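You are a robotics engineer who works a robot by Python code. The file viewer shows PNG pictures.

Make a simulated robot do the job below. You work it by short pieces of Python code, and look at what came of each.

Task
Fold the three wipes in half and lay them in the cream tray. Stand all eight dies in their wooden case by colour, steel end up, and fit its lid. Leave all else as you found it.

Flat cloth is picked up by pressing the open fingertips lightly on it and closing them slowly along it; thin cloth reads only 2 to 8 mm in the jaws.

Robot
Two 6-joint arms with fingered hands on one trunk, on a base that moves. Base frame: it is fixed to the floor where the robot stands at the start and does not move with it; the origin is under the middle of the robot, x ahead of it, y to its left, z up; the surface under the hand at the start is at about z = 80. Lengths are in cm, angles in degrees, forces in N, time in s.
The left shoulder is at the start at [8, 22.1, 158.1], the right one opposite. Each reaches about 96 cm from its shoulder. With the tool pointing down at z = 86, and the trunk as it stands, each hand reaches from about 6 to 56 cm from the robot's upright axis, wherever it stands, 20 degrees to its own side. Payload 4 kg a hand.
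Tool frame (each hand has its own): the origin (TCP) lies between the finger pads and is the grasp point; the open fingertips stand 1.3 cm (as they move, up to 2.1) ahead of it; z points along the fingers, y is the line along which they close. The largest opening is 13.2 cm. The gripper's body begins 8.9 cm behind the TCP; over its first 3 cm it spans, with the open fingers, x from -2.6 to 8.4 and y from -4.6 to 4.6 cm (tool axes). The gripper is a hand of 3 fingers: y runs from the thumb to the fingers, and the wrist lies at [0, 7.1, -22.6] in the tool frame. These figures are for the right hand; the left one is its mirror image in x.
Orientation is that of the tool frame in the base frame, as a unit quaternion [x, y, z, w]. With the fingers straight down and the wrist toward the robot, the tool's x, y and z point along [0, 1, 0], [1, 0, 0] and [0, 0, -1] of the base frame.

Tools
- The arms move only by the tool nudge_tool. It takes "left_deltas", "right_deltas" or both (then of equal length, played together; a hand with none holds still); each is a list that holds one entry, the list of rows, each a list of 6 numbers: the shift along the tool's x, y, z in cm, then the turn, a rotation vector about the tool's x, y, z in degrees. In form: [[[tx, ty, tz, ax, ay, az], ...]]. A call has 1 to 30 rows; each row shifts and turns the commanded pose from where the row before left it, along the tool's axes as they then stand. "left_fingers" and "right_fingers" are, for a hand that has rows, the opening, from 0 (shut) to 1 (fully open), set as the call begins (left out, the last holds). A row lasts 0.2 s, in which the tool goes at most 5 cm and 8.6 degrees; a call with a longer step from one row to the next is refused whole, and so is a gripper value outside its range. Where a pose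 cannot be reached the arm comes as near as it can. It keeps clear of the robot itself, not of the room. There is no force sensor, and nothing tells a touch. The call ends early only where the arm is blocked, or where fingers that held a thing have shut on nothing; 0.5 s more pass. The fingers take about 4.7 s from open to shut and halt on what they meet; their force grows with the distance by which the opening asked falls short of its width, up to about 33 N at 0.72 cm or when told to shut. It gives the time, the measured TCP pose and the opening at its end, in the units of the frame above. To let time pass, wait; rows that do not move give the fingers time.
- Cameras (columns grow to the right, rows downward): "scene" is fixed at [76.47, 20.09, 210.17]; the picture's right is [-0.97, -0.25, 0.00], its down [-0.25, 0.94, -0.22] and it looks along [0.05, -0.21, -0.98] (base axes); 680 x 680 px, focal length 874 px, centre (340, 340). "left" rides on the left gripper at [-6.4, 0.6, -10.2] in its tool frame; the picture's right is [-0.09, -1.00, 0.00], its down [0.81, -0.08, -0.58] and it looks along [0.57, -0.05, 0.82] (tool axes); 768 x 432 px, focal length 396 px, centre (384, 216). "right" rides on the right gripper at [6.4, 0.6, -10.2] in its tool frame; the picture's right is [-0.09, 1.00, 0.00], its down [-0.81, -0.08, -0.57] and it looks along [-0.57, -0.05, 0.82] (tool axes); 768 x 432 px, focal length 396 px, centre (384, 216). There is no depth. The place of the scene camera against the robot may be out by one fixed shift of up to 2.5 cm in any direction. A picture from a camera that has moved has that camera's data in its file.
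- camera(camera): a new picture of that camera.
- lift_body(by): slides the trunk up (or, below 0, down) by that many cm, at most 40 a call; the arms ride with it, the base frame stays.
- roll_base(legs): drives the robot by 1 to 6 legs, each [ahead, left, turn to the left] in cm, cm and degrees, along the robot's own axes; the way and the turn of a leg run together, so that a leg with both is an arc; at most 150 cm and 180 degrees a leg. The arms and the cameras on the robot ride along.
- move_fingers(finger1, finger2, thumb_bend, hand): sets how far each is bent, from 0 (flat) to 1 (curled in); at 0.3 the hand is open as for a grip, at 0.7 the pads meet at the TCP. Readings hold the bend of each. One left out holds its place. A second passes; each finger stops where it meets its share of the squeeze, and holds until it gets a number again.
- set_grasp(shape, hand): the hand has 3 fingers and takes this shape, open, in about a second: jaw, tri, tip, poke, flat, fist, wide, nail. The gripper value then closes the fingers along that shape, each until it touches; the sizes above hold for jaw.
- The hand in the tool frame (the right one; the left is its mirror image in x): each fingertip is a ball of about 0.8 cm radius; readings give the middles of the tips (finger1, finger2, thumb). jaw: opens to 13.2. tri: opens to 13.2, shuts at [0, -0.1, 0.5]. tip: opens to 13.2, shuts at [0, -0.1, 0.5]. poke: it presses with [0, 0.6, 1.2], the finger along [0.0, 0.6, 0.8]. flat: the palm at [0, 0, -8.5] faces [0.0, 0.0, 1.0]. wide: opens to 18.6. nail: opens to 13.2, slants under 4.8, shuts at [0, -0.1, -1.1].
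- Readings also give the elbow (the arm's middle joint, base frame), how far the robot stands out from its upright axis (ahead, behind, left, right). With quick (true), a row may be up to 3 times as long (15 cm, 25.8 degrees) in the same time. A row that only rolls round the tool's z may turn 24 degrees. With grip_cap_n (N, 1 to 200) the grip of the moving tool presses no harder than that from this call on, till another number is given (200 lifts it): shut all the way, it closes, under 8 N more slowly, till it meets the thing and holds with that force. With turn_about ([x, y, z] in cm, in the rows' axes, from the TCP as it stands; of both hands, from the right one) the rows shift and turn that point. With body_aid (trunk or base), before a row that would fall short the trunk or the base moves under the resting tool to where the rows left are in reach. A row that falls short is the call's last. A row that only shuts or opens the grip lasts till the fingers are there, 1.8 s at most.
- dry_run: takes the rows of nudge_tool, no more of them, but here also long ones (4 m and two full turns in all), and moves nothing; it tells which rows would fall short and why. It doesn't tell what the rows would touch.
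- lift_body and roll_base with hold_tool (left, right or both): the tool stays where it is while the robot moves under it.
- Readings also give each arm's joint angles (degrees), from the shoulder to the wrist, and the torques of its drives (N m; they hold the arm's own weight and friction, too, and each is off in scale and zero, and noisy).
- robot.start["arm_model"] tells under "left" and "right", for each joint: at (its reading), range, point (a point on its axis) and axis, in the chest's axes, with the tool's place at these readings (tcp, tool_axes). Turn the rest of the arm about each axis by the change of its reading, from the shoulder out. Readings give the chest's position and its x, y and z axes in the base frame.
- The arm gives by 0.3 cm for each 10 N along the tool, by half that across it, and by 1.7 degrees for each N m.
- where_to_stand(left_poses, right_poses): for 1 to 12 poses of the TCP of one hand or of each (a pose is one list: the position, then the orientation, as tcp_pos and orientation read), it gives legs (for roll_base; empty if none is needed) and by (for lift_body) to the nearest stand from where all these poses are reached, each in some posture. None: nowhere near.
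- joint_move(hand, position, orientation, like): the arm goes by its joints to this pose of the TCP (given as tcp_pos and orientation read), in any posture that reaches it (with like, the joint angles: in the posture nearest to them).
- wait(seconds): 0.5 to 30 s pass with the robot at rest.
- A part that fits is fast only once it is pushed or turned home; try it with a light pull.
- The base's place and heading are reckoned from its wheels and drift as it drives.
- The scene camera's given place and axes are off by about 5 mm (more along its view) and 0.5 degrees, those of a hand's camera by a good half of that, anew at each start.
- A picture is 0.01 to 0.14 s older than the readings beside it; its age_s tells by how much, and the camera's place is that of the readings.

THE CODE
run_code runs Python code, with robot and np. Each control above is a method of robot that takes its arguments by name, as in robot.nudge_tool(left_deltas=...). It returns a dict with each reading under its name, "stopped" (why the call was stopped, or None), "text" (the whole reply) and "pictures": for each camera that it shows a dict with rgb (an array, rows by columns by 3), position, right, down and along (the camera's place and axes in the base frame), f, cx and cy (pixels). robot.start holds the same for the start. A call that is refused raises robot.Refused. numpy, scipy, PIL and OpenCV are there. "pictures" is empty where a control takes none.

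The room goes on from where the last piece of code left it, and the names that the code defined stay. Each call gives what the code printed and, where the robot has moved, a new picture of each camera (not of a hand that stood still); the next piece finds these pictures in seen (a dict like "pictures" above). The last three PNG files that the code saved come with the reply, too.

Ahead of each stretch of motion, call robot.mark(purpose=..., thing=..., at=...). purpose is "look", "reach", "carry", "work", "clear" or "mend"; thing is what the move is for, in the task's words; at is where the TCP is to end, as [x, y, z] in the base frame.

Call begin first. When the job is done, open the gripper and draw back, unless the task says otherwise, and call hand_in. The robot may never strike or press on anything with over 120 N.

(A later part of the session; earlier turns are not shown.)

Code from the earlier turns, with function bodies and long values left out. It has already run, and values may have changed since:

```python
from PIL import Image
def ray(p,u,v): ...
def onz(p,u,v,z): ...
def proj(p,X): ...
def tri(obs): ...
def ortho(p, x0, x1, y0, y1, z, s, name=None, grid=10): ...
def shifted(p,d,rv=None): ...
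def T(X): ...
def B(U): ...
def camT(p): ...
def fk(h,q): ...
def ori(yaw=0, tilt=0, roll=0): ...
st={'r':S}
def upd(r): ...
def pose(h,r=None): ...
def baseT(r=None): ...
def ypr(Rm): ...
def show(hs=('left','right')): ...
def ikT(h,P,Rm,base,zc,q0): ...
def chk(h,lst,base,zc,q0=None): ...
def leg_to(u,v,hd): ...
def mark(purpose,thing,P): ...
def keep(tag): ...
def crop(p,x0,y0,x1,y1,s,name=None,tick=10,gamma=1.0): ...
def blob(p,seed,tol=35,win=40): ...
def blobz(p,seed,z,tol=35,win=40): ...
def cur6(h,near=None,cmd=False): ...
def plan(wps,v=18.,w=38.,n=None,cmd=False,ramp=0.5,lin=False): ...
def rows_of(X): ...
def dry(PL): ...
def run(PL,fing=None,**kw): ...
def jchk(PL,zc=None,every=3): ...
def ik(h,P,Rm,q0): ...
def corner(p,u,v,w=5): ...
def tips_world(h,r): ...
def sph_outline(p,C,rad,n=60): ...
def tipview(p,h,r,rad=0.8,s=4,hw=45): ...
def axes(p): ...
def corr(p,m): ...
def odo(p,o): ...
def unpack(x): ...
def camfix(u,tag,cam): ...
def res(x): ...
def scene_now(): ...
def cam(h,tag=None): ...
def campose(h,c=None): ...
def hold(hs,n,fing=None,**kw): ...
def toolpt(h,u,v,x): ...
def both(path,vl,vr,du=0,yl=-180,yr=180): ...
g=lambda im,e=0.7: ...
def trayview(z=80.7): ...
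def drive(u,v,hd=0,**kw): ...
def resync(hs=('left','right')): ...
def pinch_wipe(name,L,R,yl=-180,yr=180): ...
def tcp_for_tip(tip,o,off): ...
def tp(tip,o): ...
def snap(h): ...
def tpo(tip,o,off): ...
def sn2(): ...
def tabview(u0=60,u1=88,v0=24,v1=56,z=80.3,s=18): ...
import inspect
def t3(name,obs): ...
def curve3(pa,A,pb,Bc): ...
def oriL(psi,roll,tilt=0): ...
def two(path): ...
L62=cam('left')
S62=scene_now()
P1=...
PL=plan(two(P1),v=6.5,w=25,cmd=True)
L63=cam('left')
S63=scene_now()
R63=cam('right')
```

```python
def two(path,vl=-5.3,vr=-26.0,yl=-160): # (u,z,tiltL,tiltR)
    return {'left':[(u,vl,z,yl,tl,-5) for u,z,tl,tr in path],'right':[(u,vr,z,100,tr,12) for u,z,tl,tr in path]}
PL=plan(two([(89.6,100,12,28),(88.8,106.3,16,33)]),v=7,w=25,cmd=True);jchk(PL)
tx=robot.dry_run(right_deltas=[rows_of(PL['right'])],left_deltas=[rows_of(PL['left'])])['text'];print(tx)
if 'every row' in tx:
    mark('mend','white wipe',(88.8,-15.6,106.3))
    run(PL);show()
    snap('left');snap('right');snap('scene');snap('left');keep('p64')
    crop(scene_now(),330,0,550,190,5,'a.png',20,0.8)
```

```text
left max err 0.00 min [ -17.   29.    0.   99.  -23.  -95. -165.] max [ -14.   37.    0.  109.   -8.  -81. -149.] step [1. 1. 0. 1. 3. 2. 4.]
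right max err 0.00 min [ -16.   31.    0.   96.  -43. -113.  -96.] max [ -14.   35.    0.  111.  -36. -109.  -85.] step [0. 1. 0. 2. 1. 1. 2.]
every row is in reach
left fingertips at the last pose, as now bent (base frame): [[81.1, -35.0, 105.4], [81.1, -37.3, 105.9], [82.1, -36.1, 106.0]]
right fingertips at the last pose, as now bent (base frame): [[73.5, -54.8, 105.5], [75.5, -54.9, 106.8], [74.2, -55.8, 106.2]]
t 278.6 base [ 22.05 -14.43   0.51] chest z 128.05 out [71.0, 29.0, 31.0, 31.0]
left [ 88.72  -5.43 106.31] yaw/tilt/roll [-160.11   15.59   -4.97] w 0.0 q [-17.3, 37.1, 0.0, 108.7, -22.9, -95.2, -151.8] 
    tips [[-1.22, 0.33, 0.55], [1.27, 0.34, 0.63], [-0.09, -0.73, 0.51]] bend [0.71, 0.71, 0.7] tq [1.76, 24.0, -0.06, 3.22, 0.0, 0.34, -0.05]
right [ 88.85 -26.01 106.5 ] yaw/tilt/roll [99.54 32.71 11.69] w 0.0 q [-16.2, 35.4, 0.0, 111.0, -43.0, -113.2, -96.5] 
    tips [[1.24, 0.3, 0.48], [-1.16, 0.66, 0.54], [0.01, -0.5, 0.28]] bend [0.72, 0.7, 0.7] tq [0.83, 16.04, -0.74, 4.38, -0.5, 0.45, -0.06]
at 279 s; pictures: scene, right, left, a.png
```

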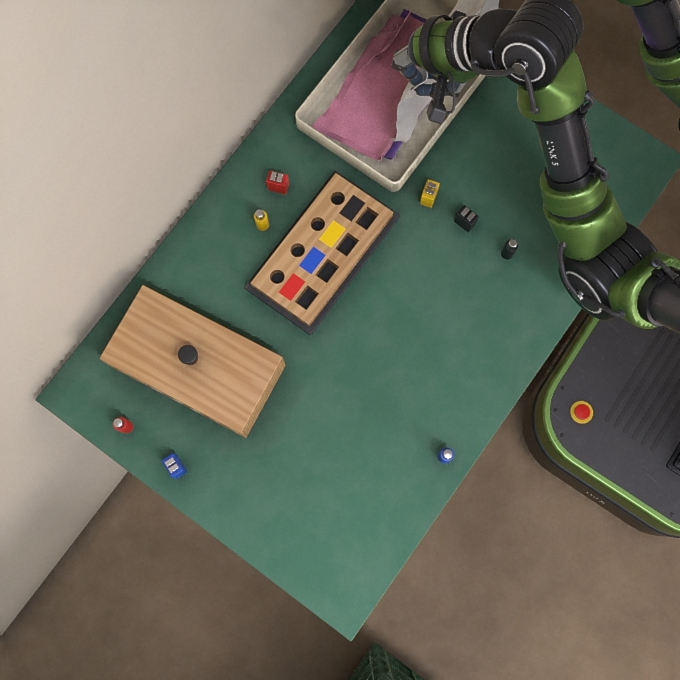

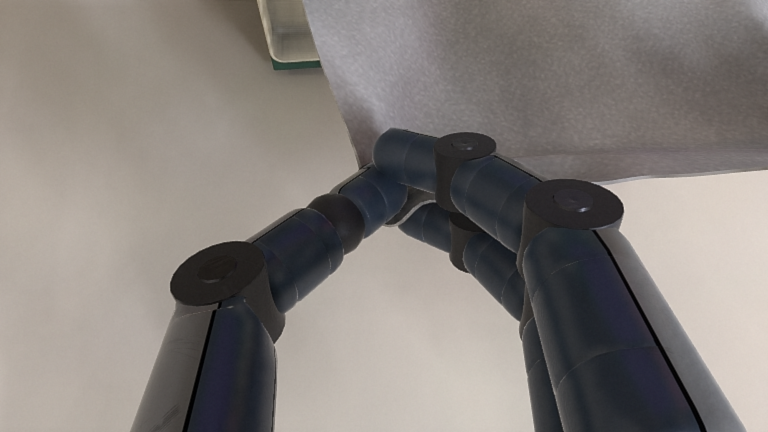

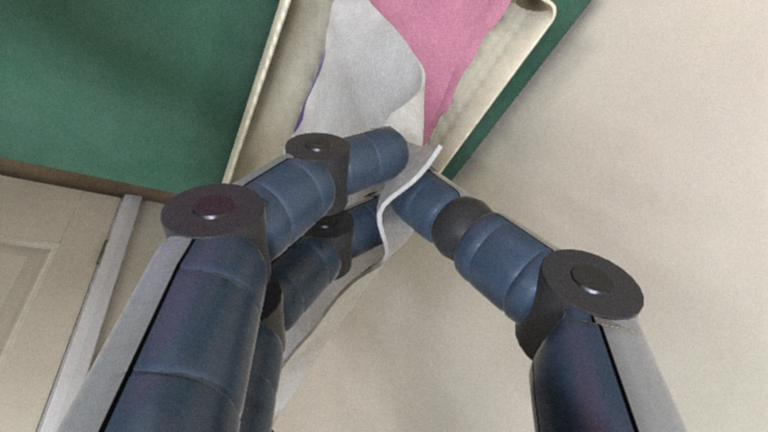

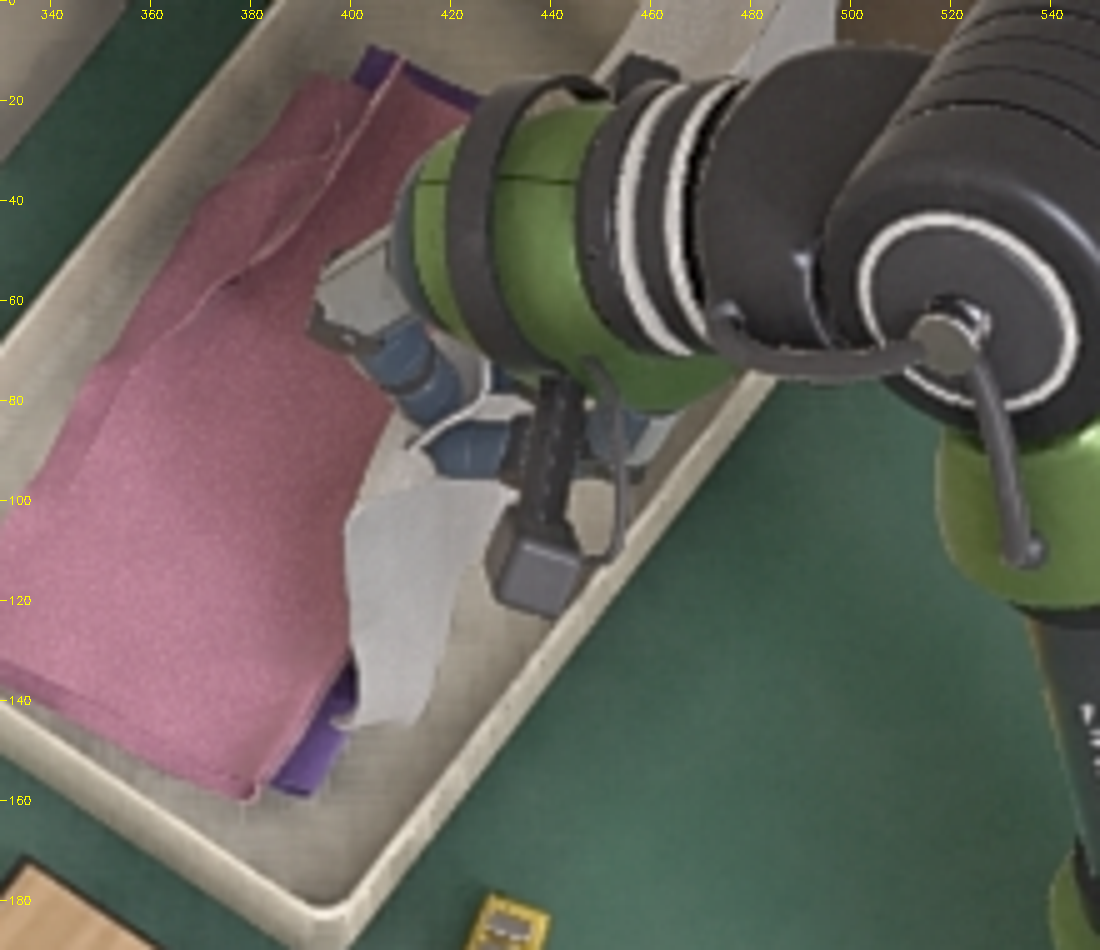

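```python
PL=plan(two([(89.3,104,17,32),(90.8,102.4,18,31),(95,100.4,19,29),(100,96.6,20,26),(102.6,93.4,20,24)],yl=-163),v=6,w=25,cmd=True);jchk(PL)
tx=robot.dry_run(right_deltas=[rows_of(PL['right'])],left_deltas=[rows_of(PL['left'])])['text'];print(tx)
if 'every row' in tx:
    mark('work','white wipe',(102.6,-15.6,93.4))
    run(PL);show()
    snap('left');snap('right');snap('scene');keep('p65')
    trayview(81.5)
    crop(scene_now(),310,0,520,190,5,'b.png',20,0.8)
```

```text
left max err 0.00 min [ -17.   33.    0.   74.  -23.  -95. -153.] max [ -14.   40.    0.  109.  -21.  -60. -144.] step [0. 1. 0. 3. 1. 2. 1.]
right max err 0.00 min [ -16.   33.    0.   65.  -43. -113.  -96.] max [-11.  47.   0. 111. -34. -91. -83.] step [0. 1. 0. 3. 1. 2. 1.]
every row is in reach
left fingertips at the last pose, as now bent (base frame): [[94.1, -39.8, 92.5], [94.0, -42.1, 93.0], [95.1, -41.0, 93.2]]
right fingertips at the last pose, as now bent (base frame): [[86.3, -59.6, 92.8], [88.5, -59.7, 93.8], [87.1, -60.6, 93.3]]
t 285.4 base [ 22.06 -14.42   0.51] chest z 128.04 out [84.0, 29.0, 31.0, 30.0]
left [102.58  -5.45  93.43] yaw/tilt/roll [-163.03   19.93   -5.01] w 0.0 q [-13.7, 40.2, 0.0, 74.5, -22.3, -60.3, -143.7] 
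    tips [[-1.22, 0.33, 0.55], [1.27, 0.34, 0.63], [-0.09, -0.73, 0.51]] bend [0.71, 0.71, 0.7] tq [1.28, 26.61, 0.13, 4.79, -0.36, 0.47, 0.04]
right [102.62 -25.98  93.6 ] yaw/tilt/roll [99.9  24.33 12.02] w 0.0 q [-11.5, 46.6, 0.0, 66.4, -34.1, -90.9, -83.4] 
    tips [[1.24, 0.3, 0.48], [-1.16, 0.66, 0.54], [0.01, -0.5, 0.28]] bend [0.72, 0.7, 0.7] tq [0.82, 20.9, -0.59, 5.84, -0.47, 0.37, 0.01]
at 285 s; pictures: scene, right, left, a.png, b.png
```

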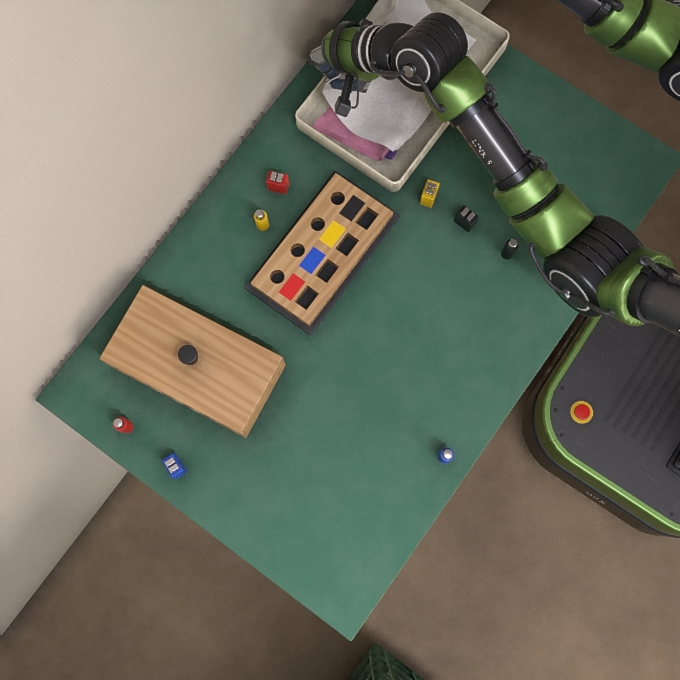

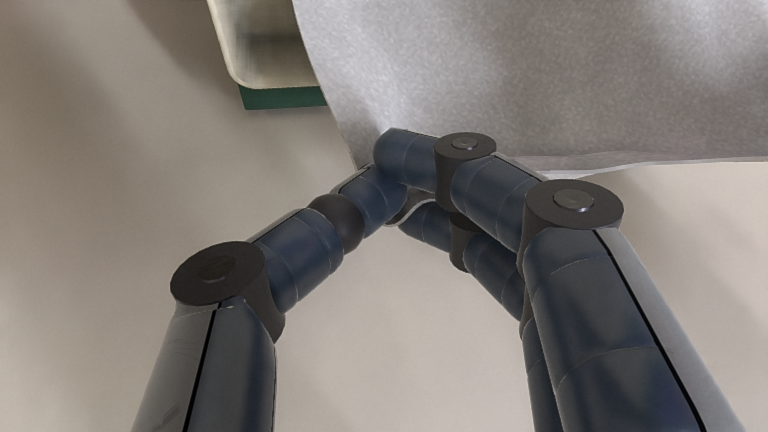

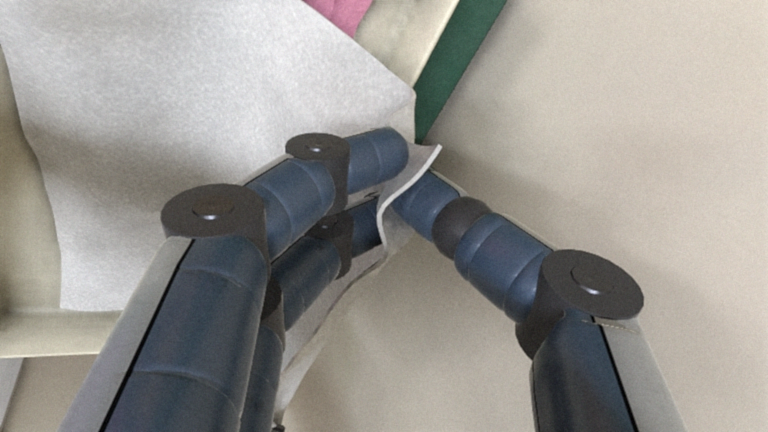

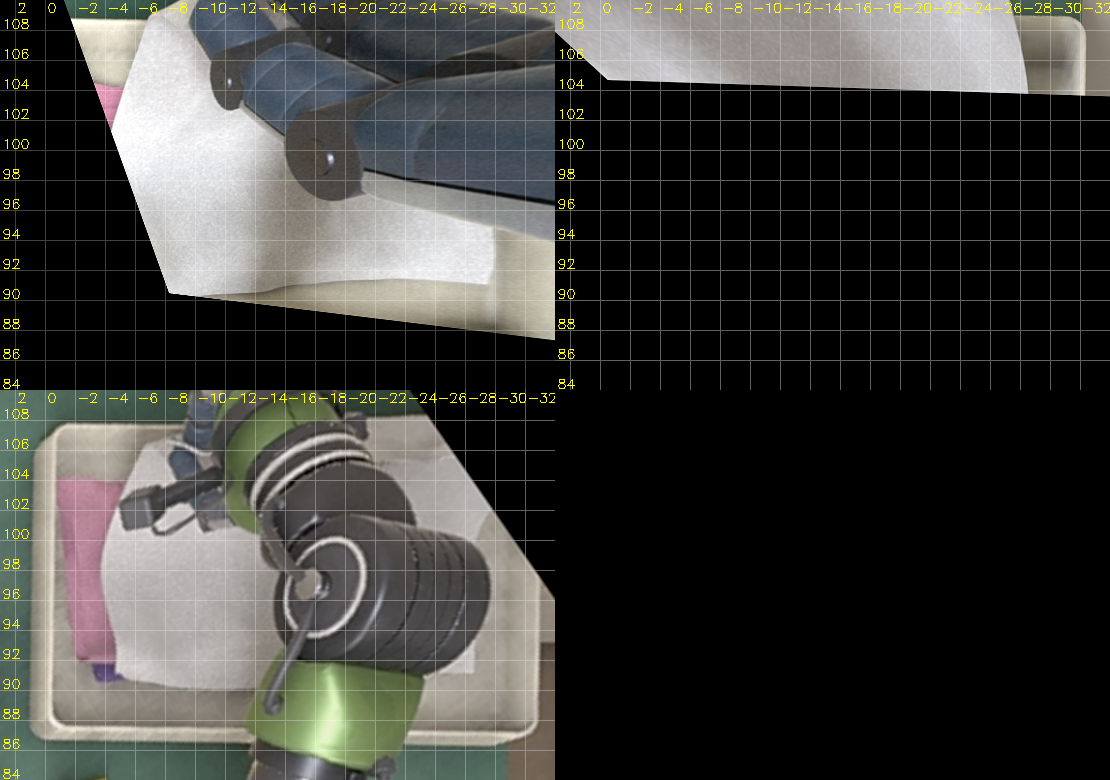

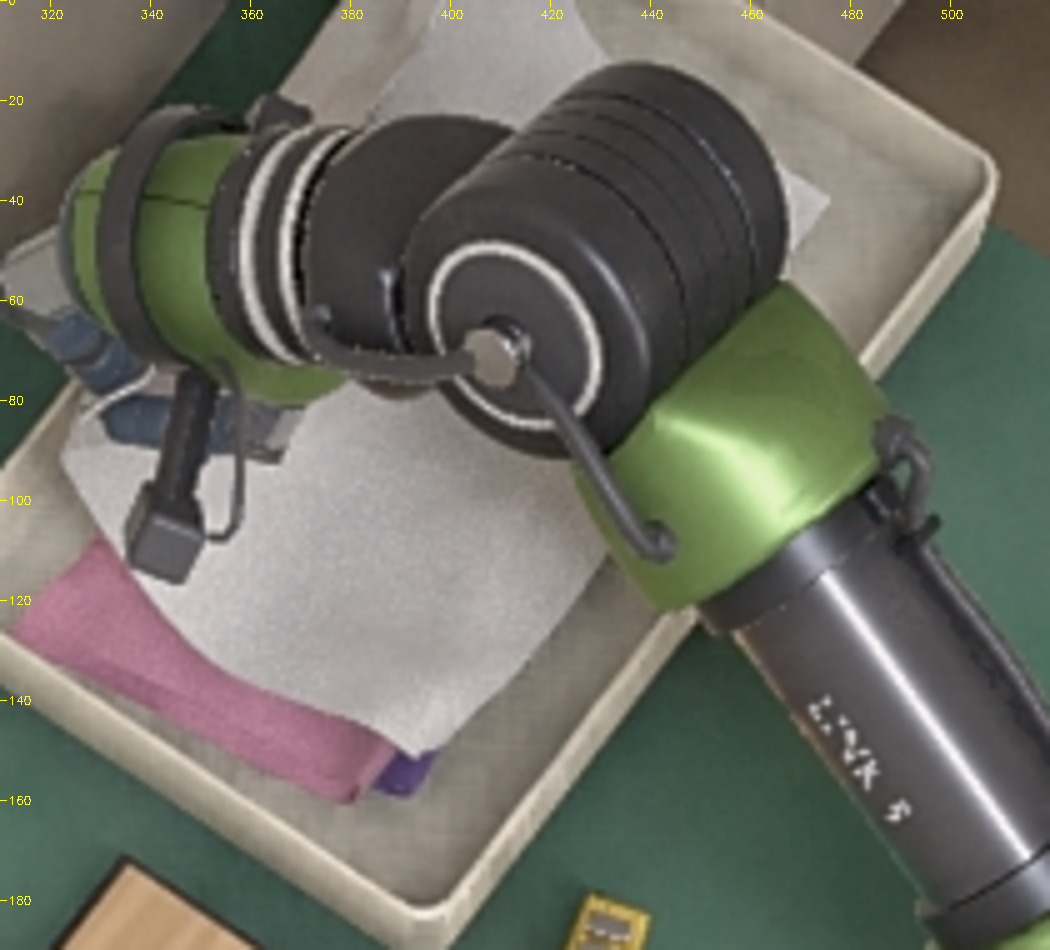

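```python
WL=[(100.6,-5.5,91.3,-166,22,-5),(96.6,-5.7,88,-171,25,-5),(93.0,-5.9,85.4,-175,27,-5)]
WR=[(100.4,-26.2,91.4,100,25,12),(96.2,-26.4,88.2,100,26,12),(92.3,-26.6,85.7,100,27,12)]
PL=plan({'left':WL,'right':WR},v=6,w=25,cmd=True);jchk(PL)
tx=robot.dry_run(right_deltas=[rows_of(PL['right'])],left_deltas=[rows_of(PL['left'])])['text'];print(tx)
if 'every row' in tx:
    mark('work','white wipe',(92.7,-16,85.5))
    run(PL);show()
    snap('left');snap('right');snap('scene');keep('p66')
    trayview(82)
    crop(scene_now(),310,0,520,190,5,'b.png',20,0.8)
```

```text
left max err 0.00 min [ -16.   17.    0.   74.  -22.  -60. -151.] max [ -14.   40.    0.   94.  -21.  -48. -144.] step [0. 2. 0. 2. 0. 1. 1.]
right max err 0.00 min [-13.  25.   0.  65. -36. -92. -83.] max [-11.  47.   0.  90. -34. -91. -81.] step [0. 2. 0. 2. 0. 0. 0.]
every row is in reach
left fingertips at the last pose, as now bent (base frame): [[85.2, -37.0, 84.5], [84.7, -39.3, 84.9], [85.8, -38.3, 85.3]]
right fingertips at the last pose, as now bent (base frame): [[76.5, -56.5, 85.0], [78.6, -56.7, 86.1], [77.3, -57.6, 85.6]]
t 288.7 base [ 22.06 -14.42   0.51] chest z 128.05 out [74.0, 29.0, 31.0, 31.0]
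left [92.97 -6.01 85.36] yaw/tilt/roll [-174.83   27.03   -4.94] w 0.0 q [-16.2, 17.4, 0.0, 94.2, -21.5, -47.7, -150.3] 
    tips [[-1.22, 0.33, 0.55], [1.27, 0.34, 0.63], [-0.09, -0.73, 0.51]] bend [0.71, 0.71, 0.7] tq [1.27, 18.84, 0.04, 4.81, -0.17, 0.54, 0.04]
right [ 92.35 -26.57  85.93] yaw/tilt/roll [99.86 26.8  12.  ] w 0.0 q [-13.5, 25.2, 0.0, 89.8, -35.6, -91.7, -81.5] 
    tips [[1.24, 0.3, 0.48], [-1.16, 0.66, 0.54], [0.01, -0.5, 0.28]] bend [0.72, 0.7, 0.7] tq [1.71, 15.71, -0.53, 5.83, -0.51, 0.26, -0.03]
at 289 s; pictures: scene, right, left, a.png, b.png
```

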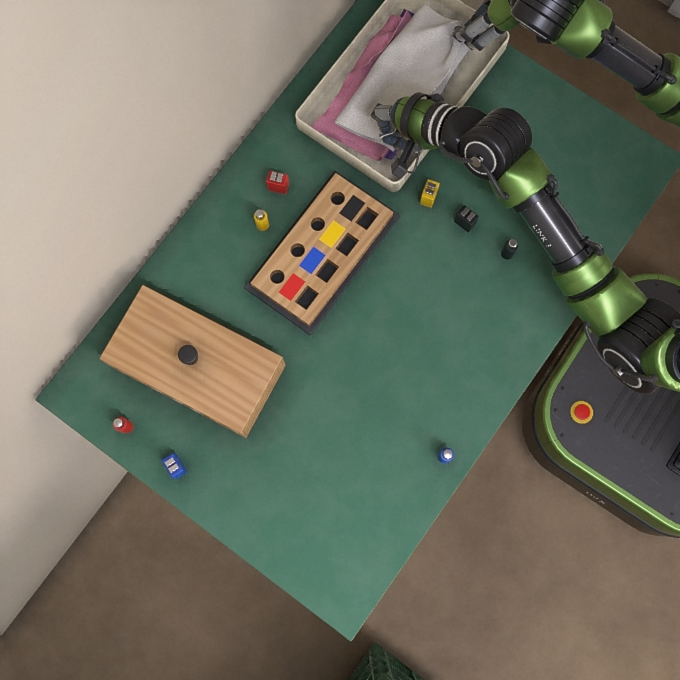

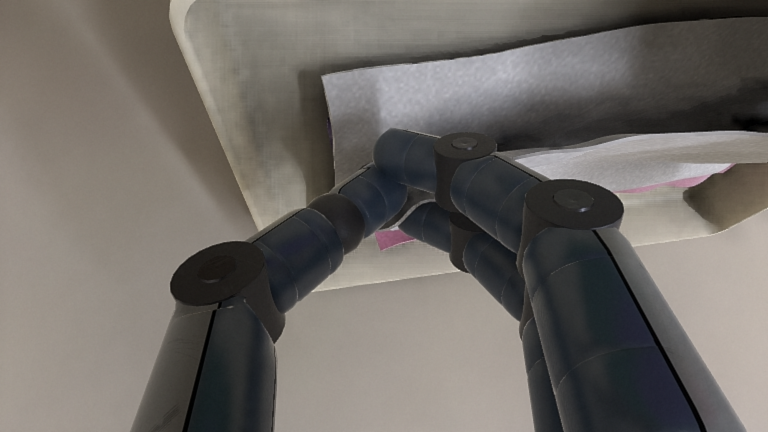

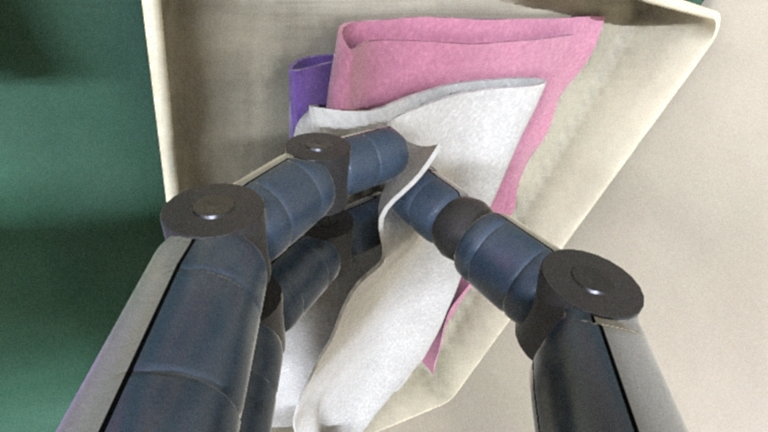

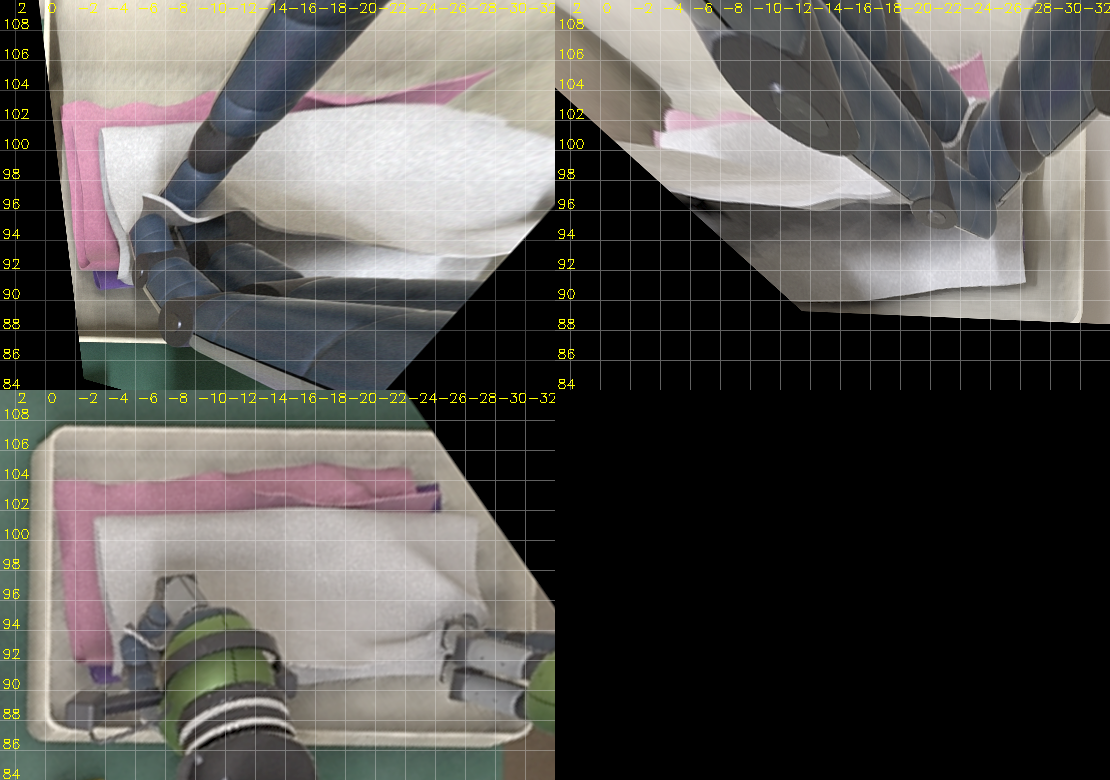

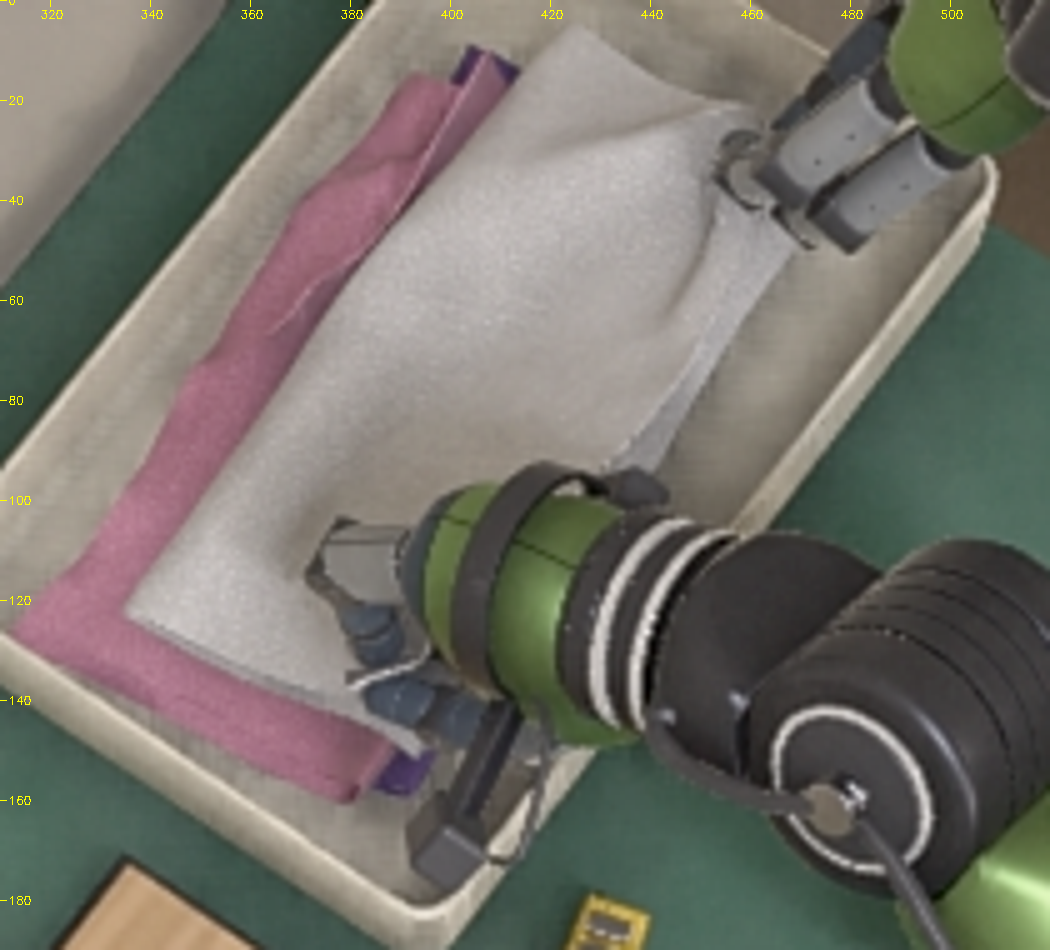

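```python
WL=[(92.6,-5.9,85.5,-175,27,-5),(91.3,-5.7,87,-175,25,-5),(89.5,-5.2,94,-175,15,-3)]
WR=[(92.1,-26.6,85.8,100,27,12),(91.2,-26.6,87.5,100,26,12),(89.5,-26.6,94.5,104,22,10)]
PL=plan({'left':WL,'right':WR},v=5,w=20,cmd=True,ramp=1.0)
for h in PL: PL[h]=np.vstack([PL[h][:1],PL[h][:1],PL[h]])
jchk(PL)
mark('clear','white wipe',(89.5,-16,94))
run(PL,fing=0.24);show()
snap('left');snap('right');snap('scene');keep('p67')
trayview(82)
crop(scene_now(),310,0,520,190,5,'b.png',20,0.8)
```

```text
left max err 0.00 min [ -16.   16.    0.   94.  -21.  -76. -161.] max [ -16.   25.    0.  104.  -14.  -48. -151.] step [0. 1. 0. 1. 1. 3. 1.]
right max err 0.00 min [ -14.   24.    0.   90.  -38. -105.  -97.] max [-13.  29.   0. 100. -35. -92. -81.] step [0. 1. 0. 1. 0. 2. 2.]
t 293.2 base [ 22.06 -14.42   0.51] chest z 128.05 out [73.0, 29.0, 31.0, 31.0]
left [89.41 -5.36 93.99] yaw/tilt/roll [-174.91   14.94   -3.05] w 3.17 q [-15.8, 24.9, 0.0, 104.0, -14.3, -75.7, -161.1] 
    tips [[-1.19, 2.35, 0.51], [1.24, 2.43, 0.51], [-0.01, -2.45, 0.43]] bend [0.6, 0.6, 0.61] tq [1.45, 21.37, 0.01, 4.0, 0.02, 0.4, -0.01]
right [ 89.53 -26.52  94.7 ] yaw/tilt/roll [103.82  21.99  10.14] w 3.26 q [-14.5, 29.5, 0.0, 100.0, -37.9, -104.8, -96.4] 
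    tips [[1.16, 2.37, 0.49], [-1.17, 2.4, 0.44], [0.04, -2.53, 0.35]] bend [0.61, 0.6, 0.6] tq [0.78, 16.25, -0.94, 4.84, -0.54, 0.3, -0.06]
at 293 s; pictures: scene, right, left, a.png, b.png
```

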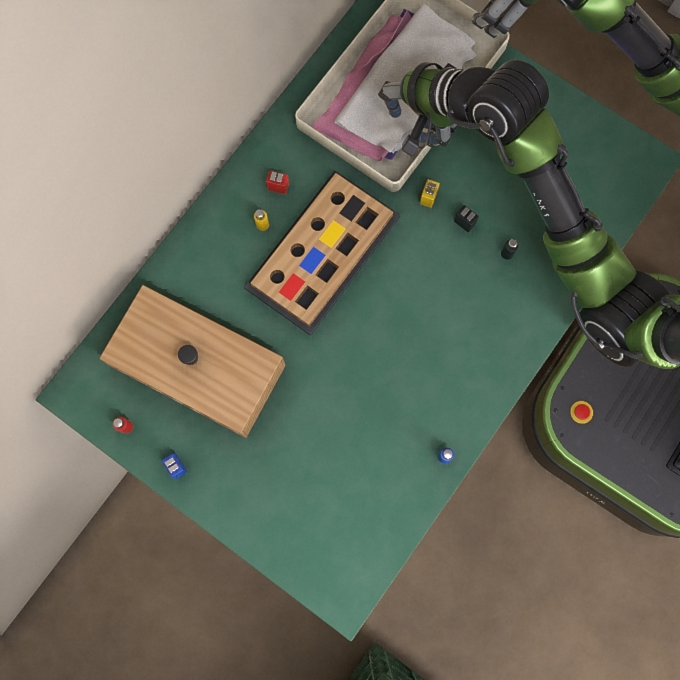

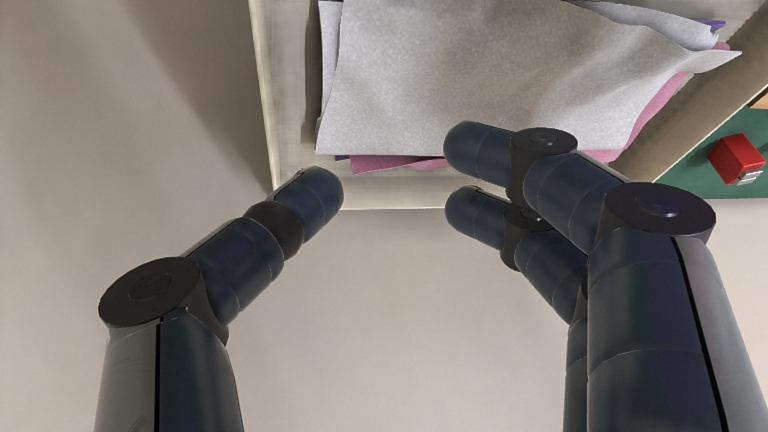

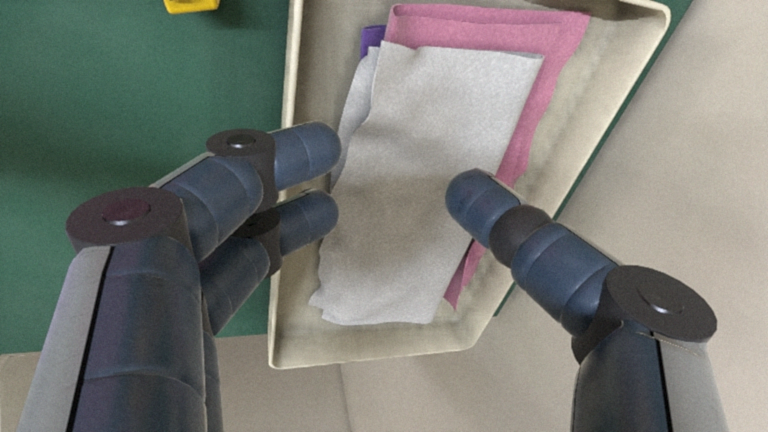

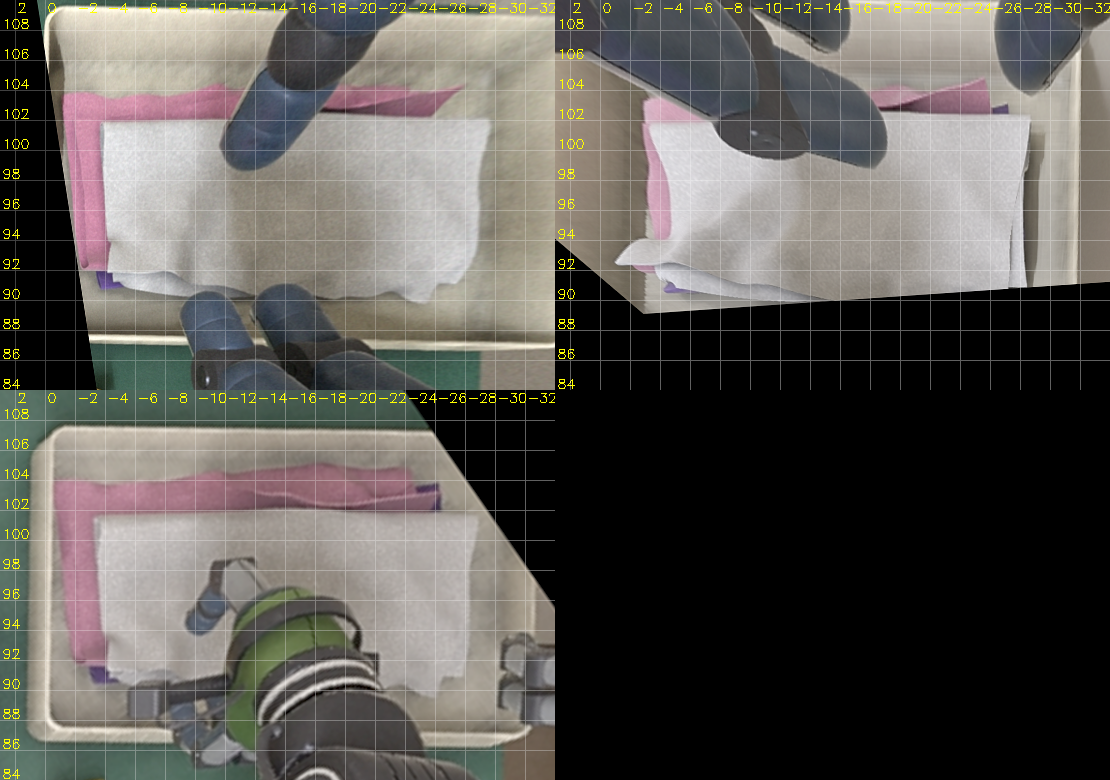

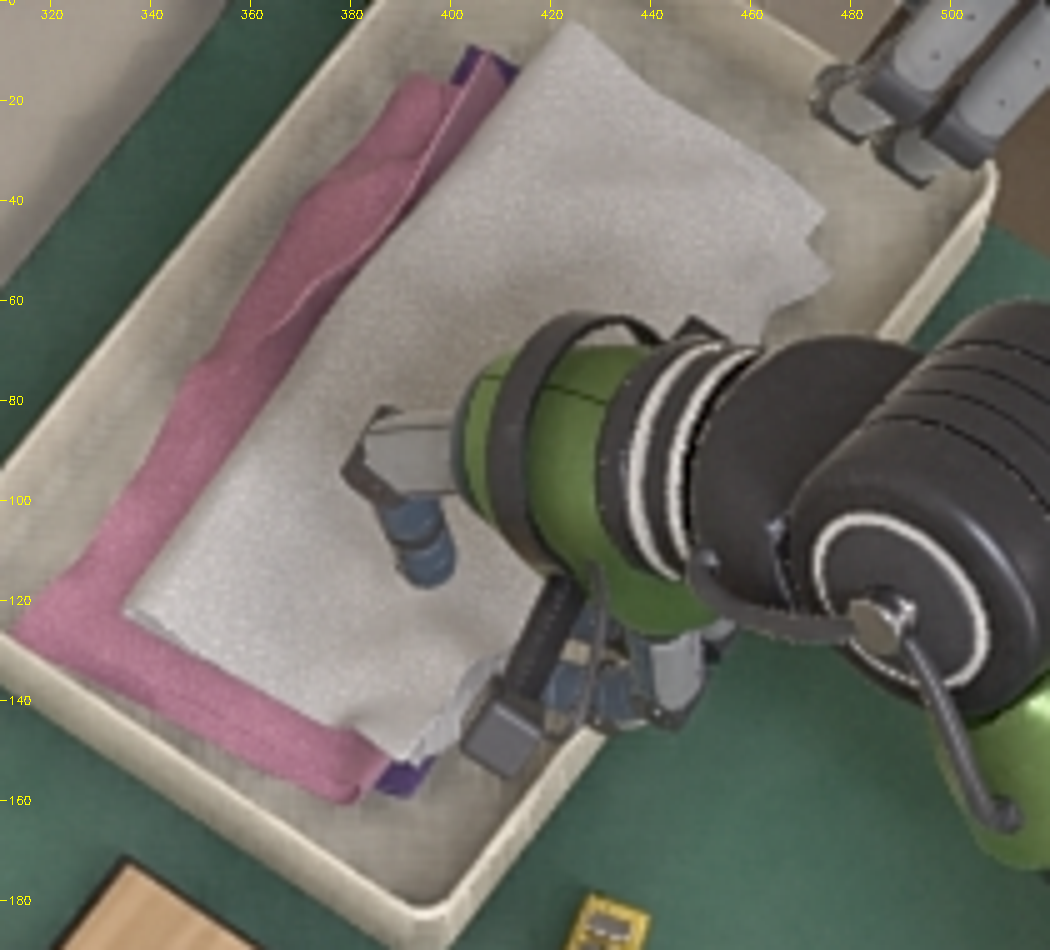

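```python
L67=cam('left');R67=cam('right');S67=scene_now()
crop(L67,410,230,510,330,9,'a.png',10,0.9)
crop(R67,300,130,500,200,6,'b.png',10,0.7)
t3('pink up corner',[(L67,455.5,311),(R67,354,173)])
t3('white ul',[(L67,381,41),(R67,741,53)])
t3('white ll',[(L67,369,47),(R67,716,30)])
L64=cam('left','p57');crop(L64,370,0,480,100,8,'c.png',10,0.9)
```

```text
pink up corner [102.88 -25.91  83.43] [0.09 0.09]
white ul [91.27 -3.72 83.82] [0.01 0.01]
white ll [91.12 -4.54 82.02] [0.09 0.09]
at 293 s; pictures: a.png, b.png, c.png
```

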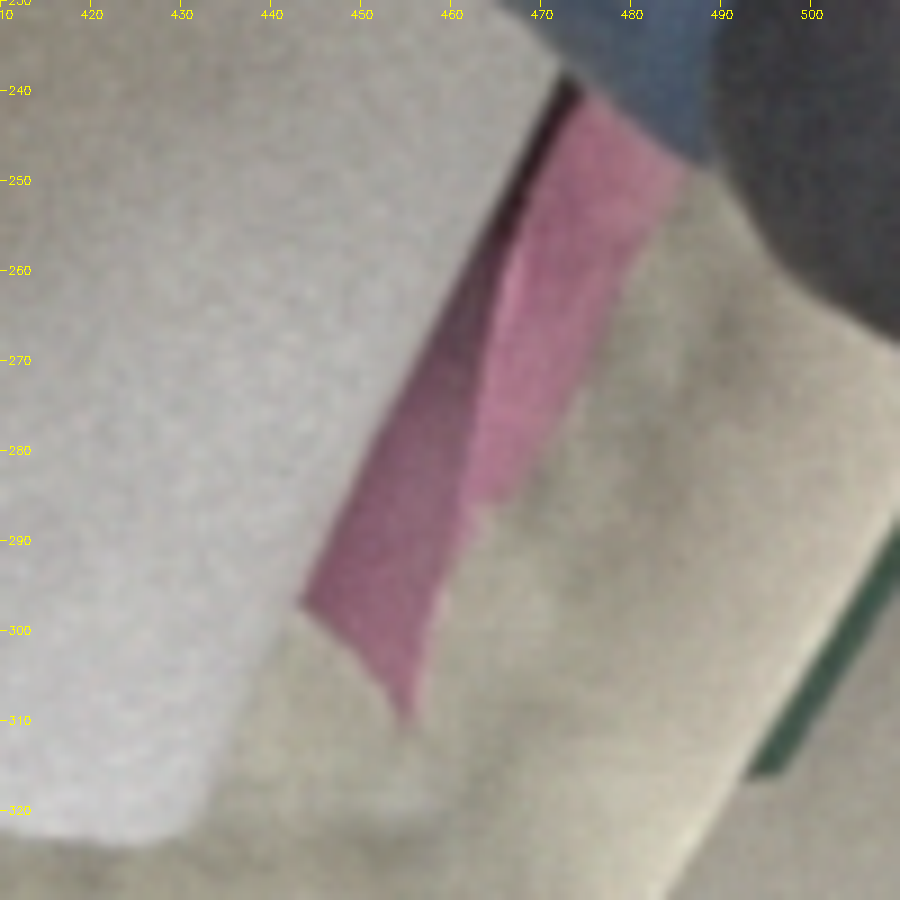

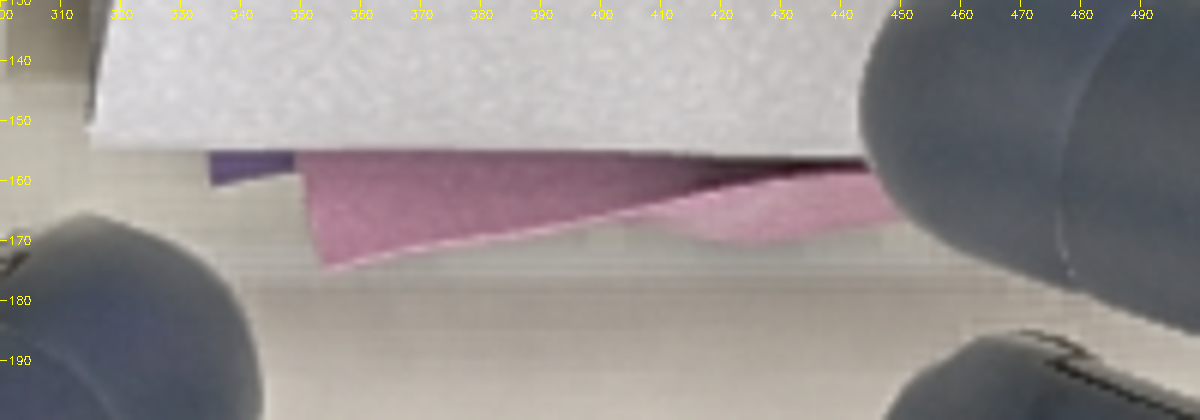

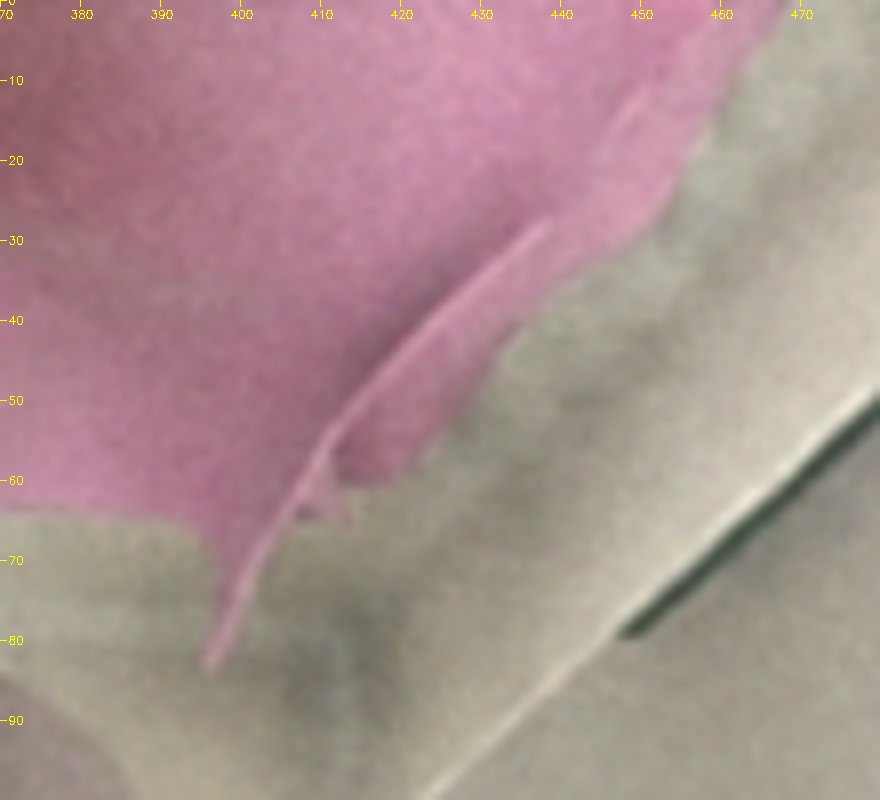

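```python
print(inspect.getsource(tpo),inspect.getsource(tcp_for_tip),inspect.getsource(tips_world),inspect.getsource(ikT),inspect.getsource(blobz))
off=np.array([0,0.6,0.5])
def wp(tip,o,off=off): return tuple(np.r_[np.array(tip)-ori(*o)@off,o])
W=[wp((97,-25.2,89),(150,21,4)),wp((101.2,-24.4,84.6),(176,20,0))]
PL=plan({'right':W},v=14,w=45,cmd=True);jchk(PL);print(len(PL['right']))
```

```text
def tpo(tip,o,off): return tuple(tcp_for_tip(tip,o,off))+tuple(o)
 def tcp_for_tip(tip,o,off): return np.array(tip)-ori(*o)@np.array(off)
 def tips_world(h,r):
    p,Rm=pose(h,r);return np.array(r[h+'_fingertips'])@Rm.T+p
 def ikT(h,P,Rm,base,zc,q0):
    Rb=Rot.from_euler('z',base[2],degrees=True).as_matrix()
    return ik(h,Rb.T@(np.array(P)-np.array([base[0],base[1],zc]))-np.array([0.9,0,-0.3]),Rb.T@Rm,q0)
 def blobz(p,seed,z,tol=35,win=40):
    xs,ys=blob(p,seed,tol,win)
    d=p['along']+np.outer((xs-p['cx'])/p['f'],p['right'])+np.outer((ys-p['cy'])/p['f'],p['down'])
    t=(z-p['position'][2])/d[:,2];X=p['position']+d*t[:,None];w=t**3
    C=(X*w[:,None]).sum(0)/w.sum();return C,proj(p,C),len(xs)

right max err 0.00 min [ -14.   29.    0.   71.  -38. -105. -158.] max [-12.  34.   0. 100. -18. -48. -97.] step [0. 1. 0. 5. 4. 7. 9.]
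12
at 293 s; pictures: none, as the robot has not moved
```

```python
mark('work','pink wipe',(104.5,-24.4,82.5))
run(PL,fing={'right':0.0});show(('right',))
snap('right');keep('p68')
R68=cam('right');crop(R68,220,60,480,280,4,'a.png',10,0.7)
print(tips_world('right',st['r']))
```

```text
Traceback (most recent call last):
  File "code127", line 2, in <module>
    run(PL,fing={'right':0.0});show(('right',))
    ~~~^^^^^^^^^^^^^^^^^^^^^^^
  File "code7", line 48, in run
    r=upd(robot.nudge_tool(**k,**kw))
          ~~~~~~~~~~~~~~~~^^^^^^^^^^
Refused: row 4 steps farther than a row can; nothing moved
at 293 s; pictures: scene
```

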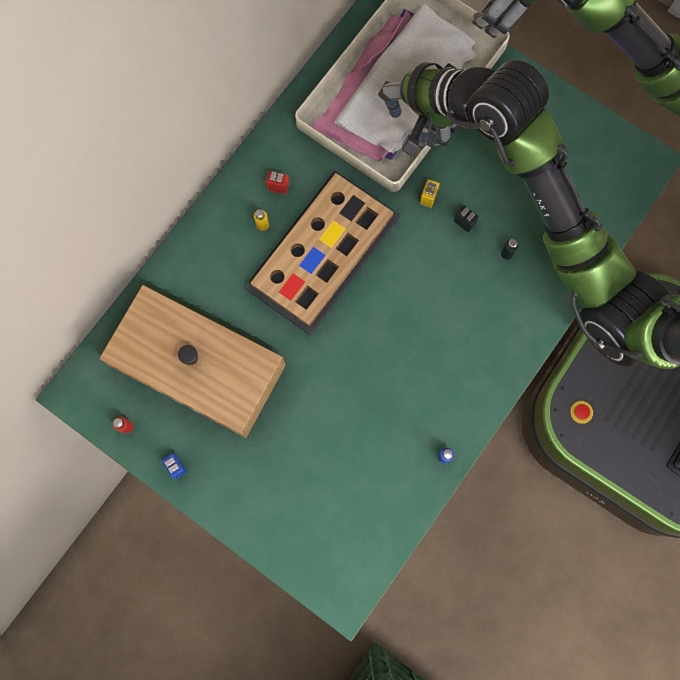

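```python
PL=plan({'right':W},v=14,w=40,cmd=True)
run(PL,fing={'right':0.0});show(('right',))
snap('right');keep('p68')
R68=cam('right');crop(R68,220,60,480,280,4,'a.png',10,0.7)
print(tips_world('right',st['r']))
```

```text
t 296.3 base [ 22.06 -14.42   0.51] chest z 128.05 out [83.0, 29.0, 31.0, 31.0]
right [101.55 -24.43  85.46] yaw/tilt/roll [175.99  20.04   0.26] w 0.0 q [-11.9, 33.7, 0.0, 71.9, -18.1, -47.7, -158.0] 
    tips [[1.14, 0.57, 0.47], [-1.19, 0.49, 0.52], [0.08, -0.38, 0.3]] bend [0.71, 0.71, 0.7] tq [1.04, 18.5, -0.3, 6.91, -0.14, 0.73, -0.08]
[[101.11 -25.53  84.79]
 [101.35 -23.21  84.84]
 [102.01 -24.54  85.31]]
at 296 s; pictures: scene, right, a.png
```

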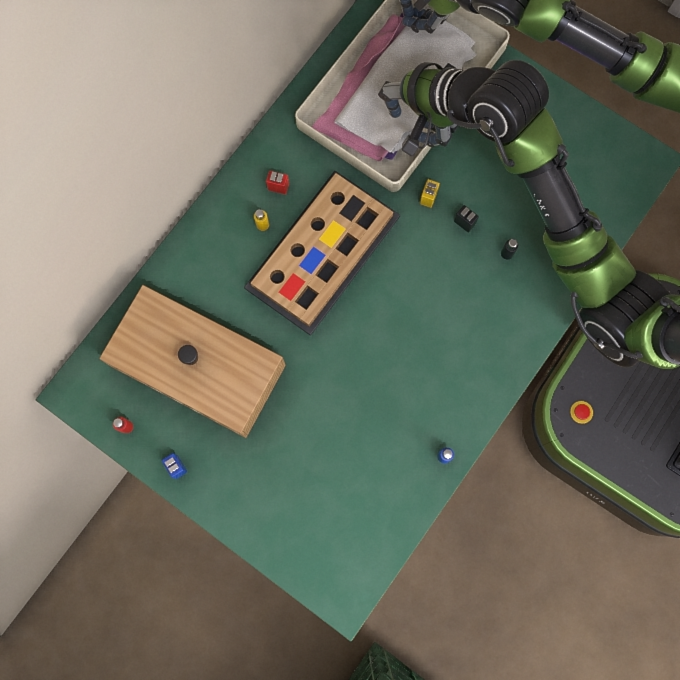

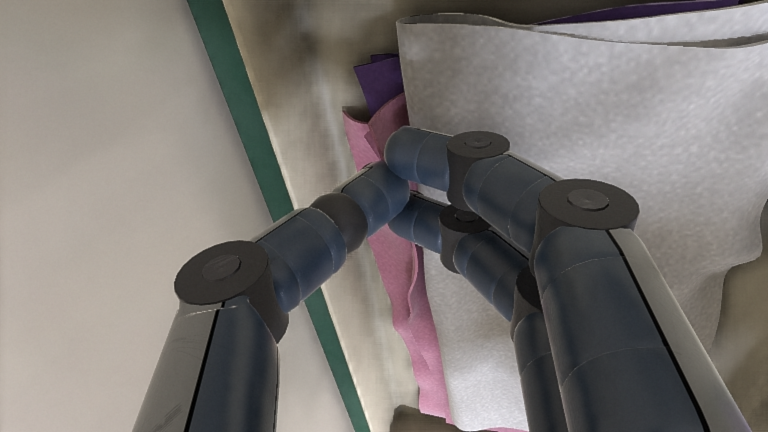

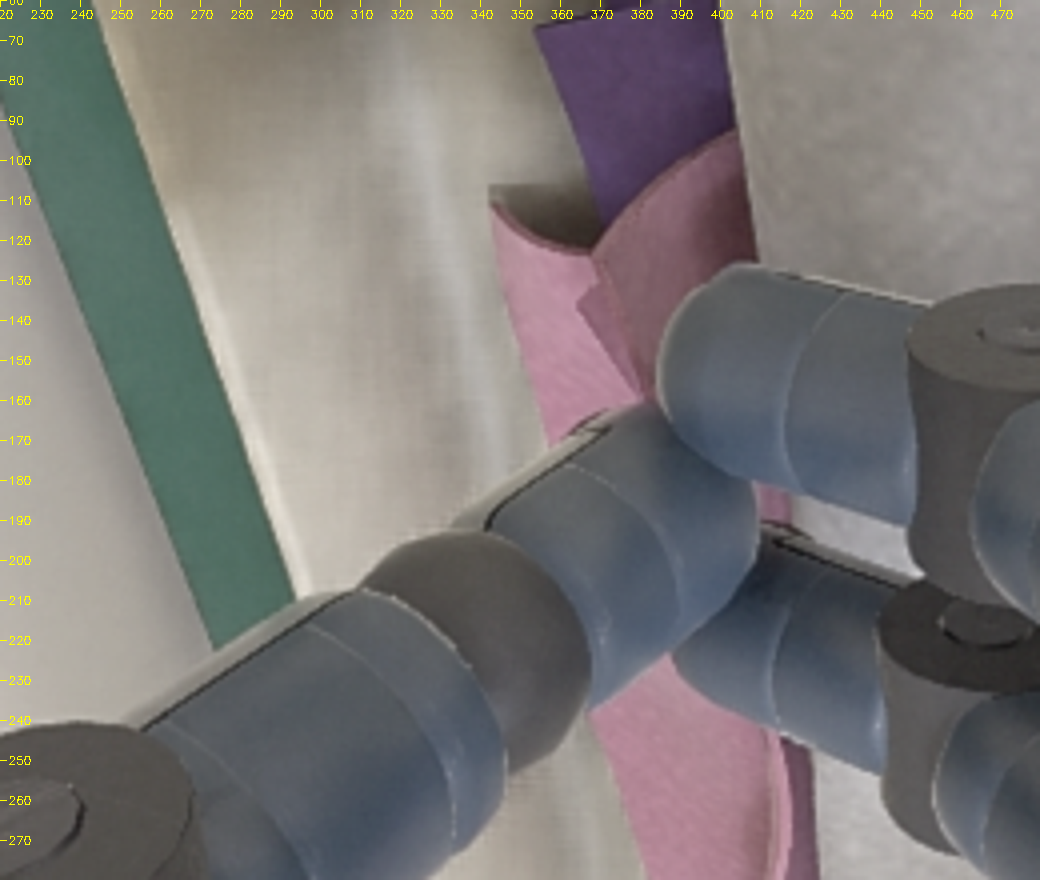

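```python
o=(176,20,0)
W=[wp((102.4,-24.4,83.55),o),wp((103.4,-24.4,82.3),o),wp((104.5,-24.4,81.7),o)]
PL=plan({'right':W},v=3.5,w=40,cmd=True)
run(PL)
snap('right');keep('p69');a=crop(cam('right'),260,60,520,280,3,None,20,0.7)
PL=plan({'right':[wp((104.4,-24.4,83.3),o),wp((102,-24.4,88),o)]},v=8,w=40,cmd=True)
mark('clear','pink wipe',PL['right'][-1,:3])
run(PL);show(('right',))
snap('right');snap('scene');keep('p70');b_=crop(cam('right'),260,0,520,220,3,None,20,0.7)
Image.fromarray(np.hstack([a,b_])).save('a.png')
crop(scene_now(),340,0,480,90,8,'b.png',20,0.8)
```

```text
t 300.5 base [ 22.05 -14.43   0.51] chest z 128.05 out [84.0, 29.0, 31.0, 31.0]
right [102.42 -24.42  88.87] yaw/tilt/roll [175.88  19.82  -0.04] w 0.0 q [-11.7, 36.4, 0.0, 73.0, -17.0, -51.6, -159.8] 
    tips [[1.17, 0.61, 0.41], [-1.16, 0.39, 0.47], [0.06, -0.4, 0.31]] bend [0.71, 0.72, 0.7] tq [0.73, 18.52, -0.79, 6.68, -0.29, 0.54, -0.11]
at 300 s; pictures: scene, right, a.png, b.png
```

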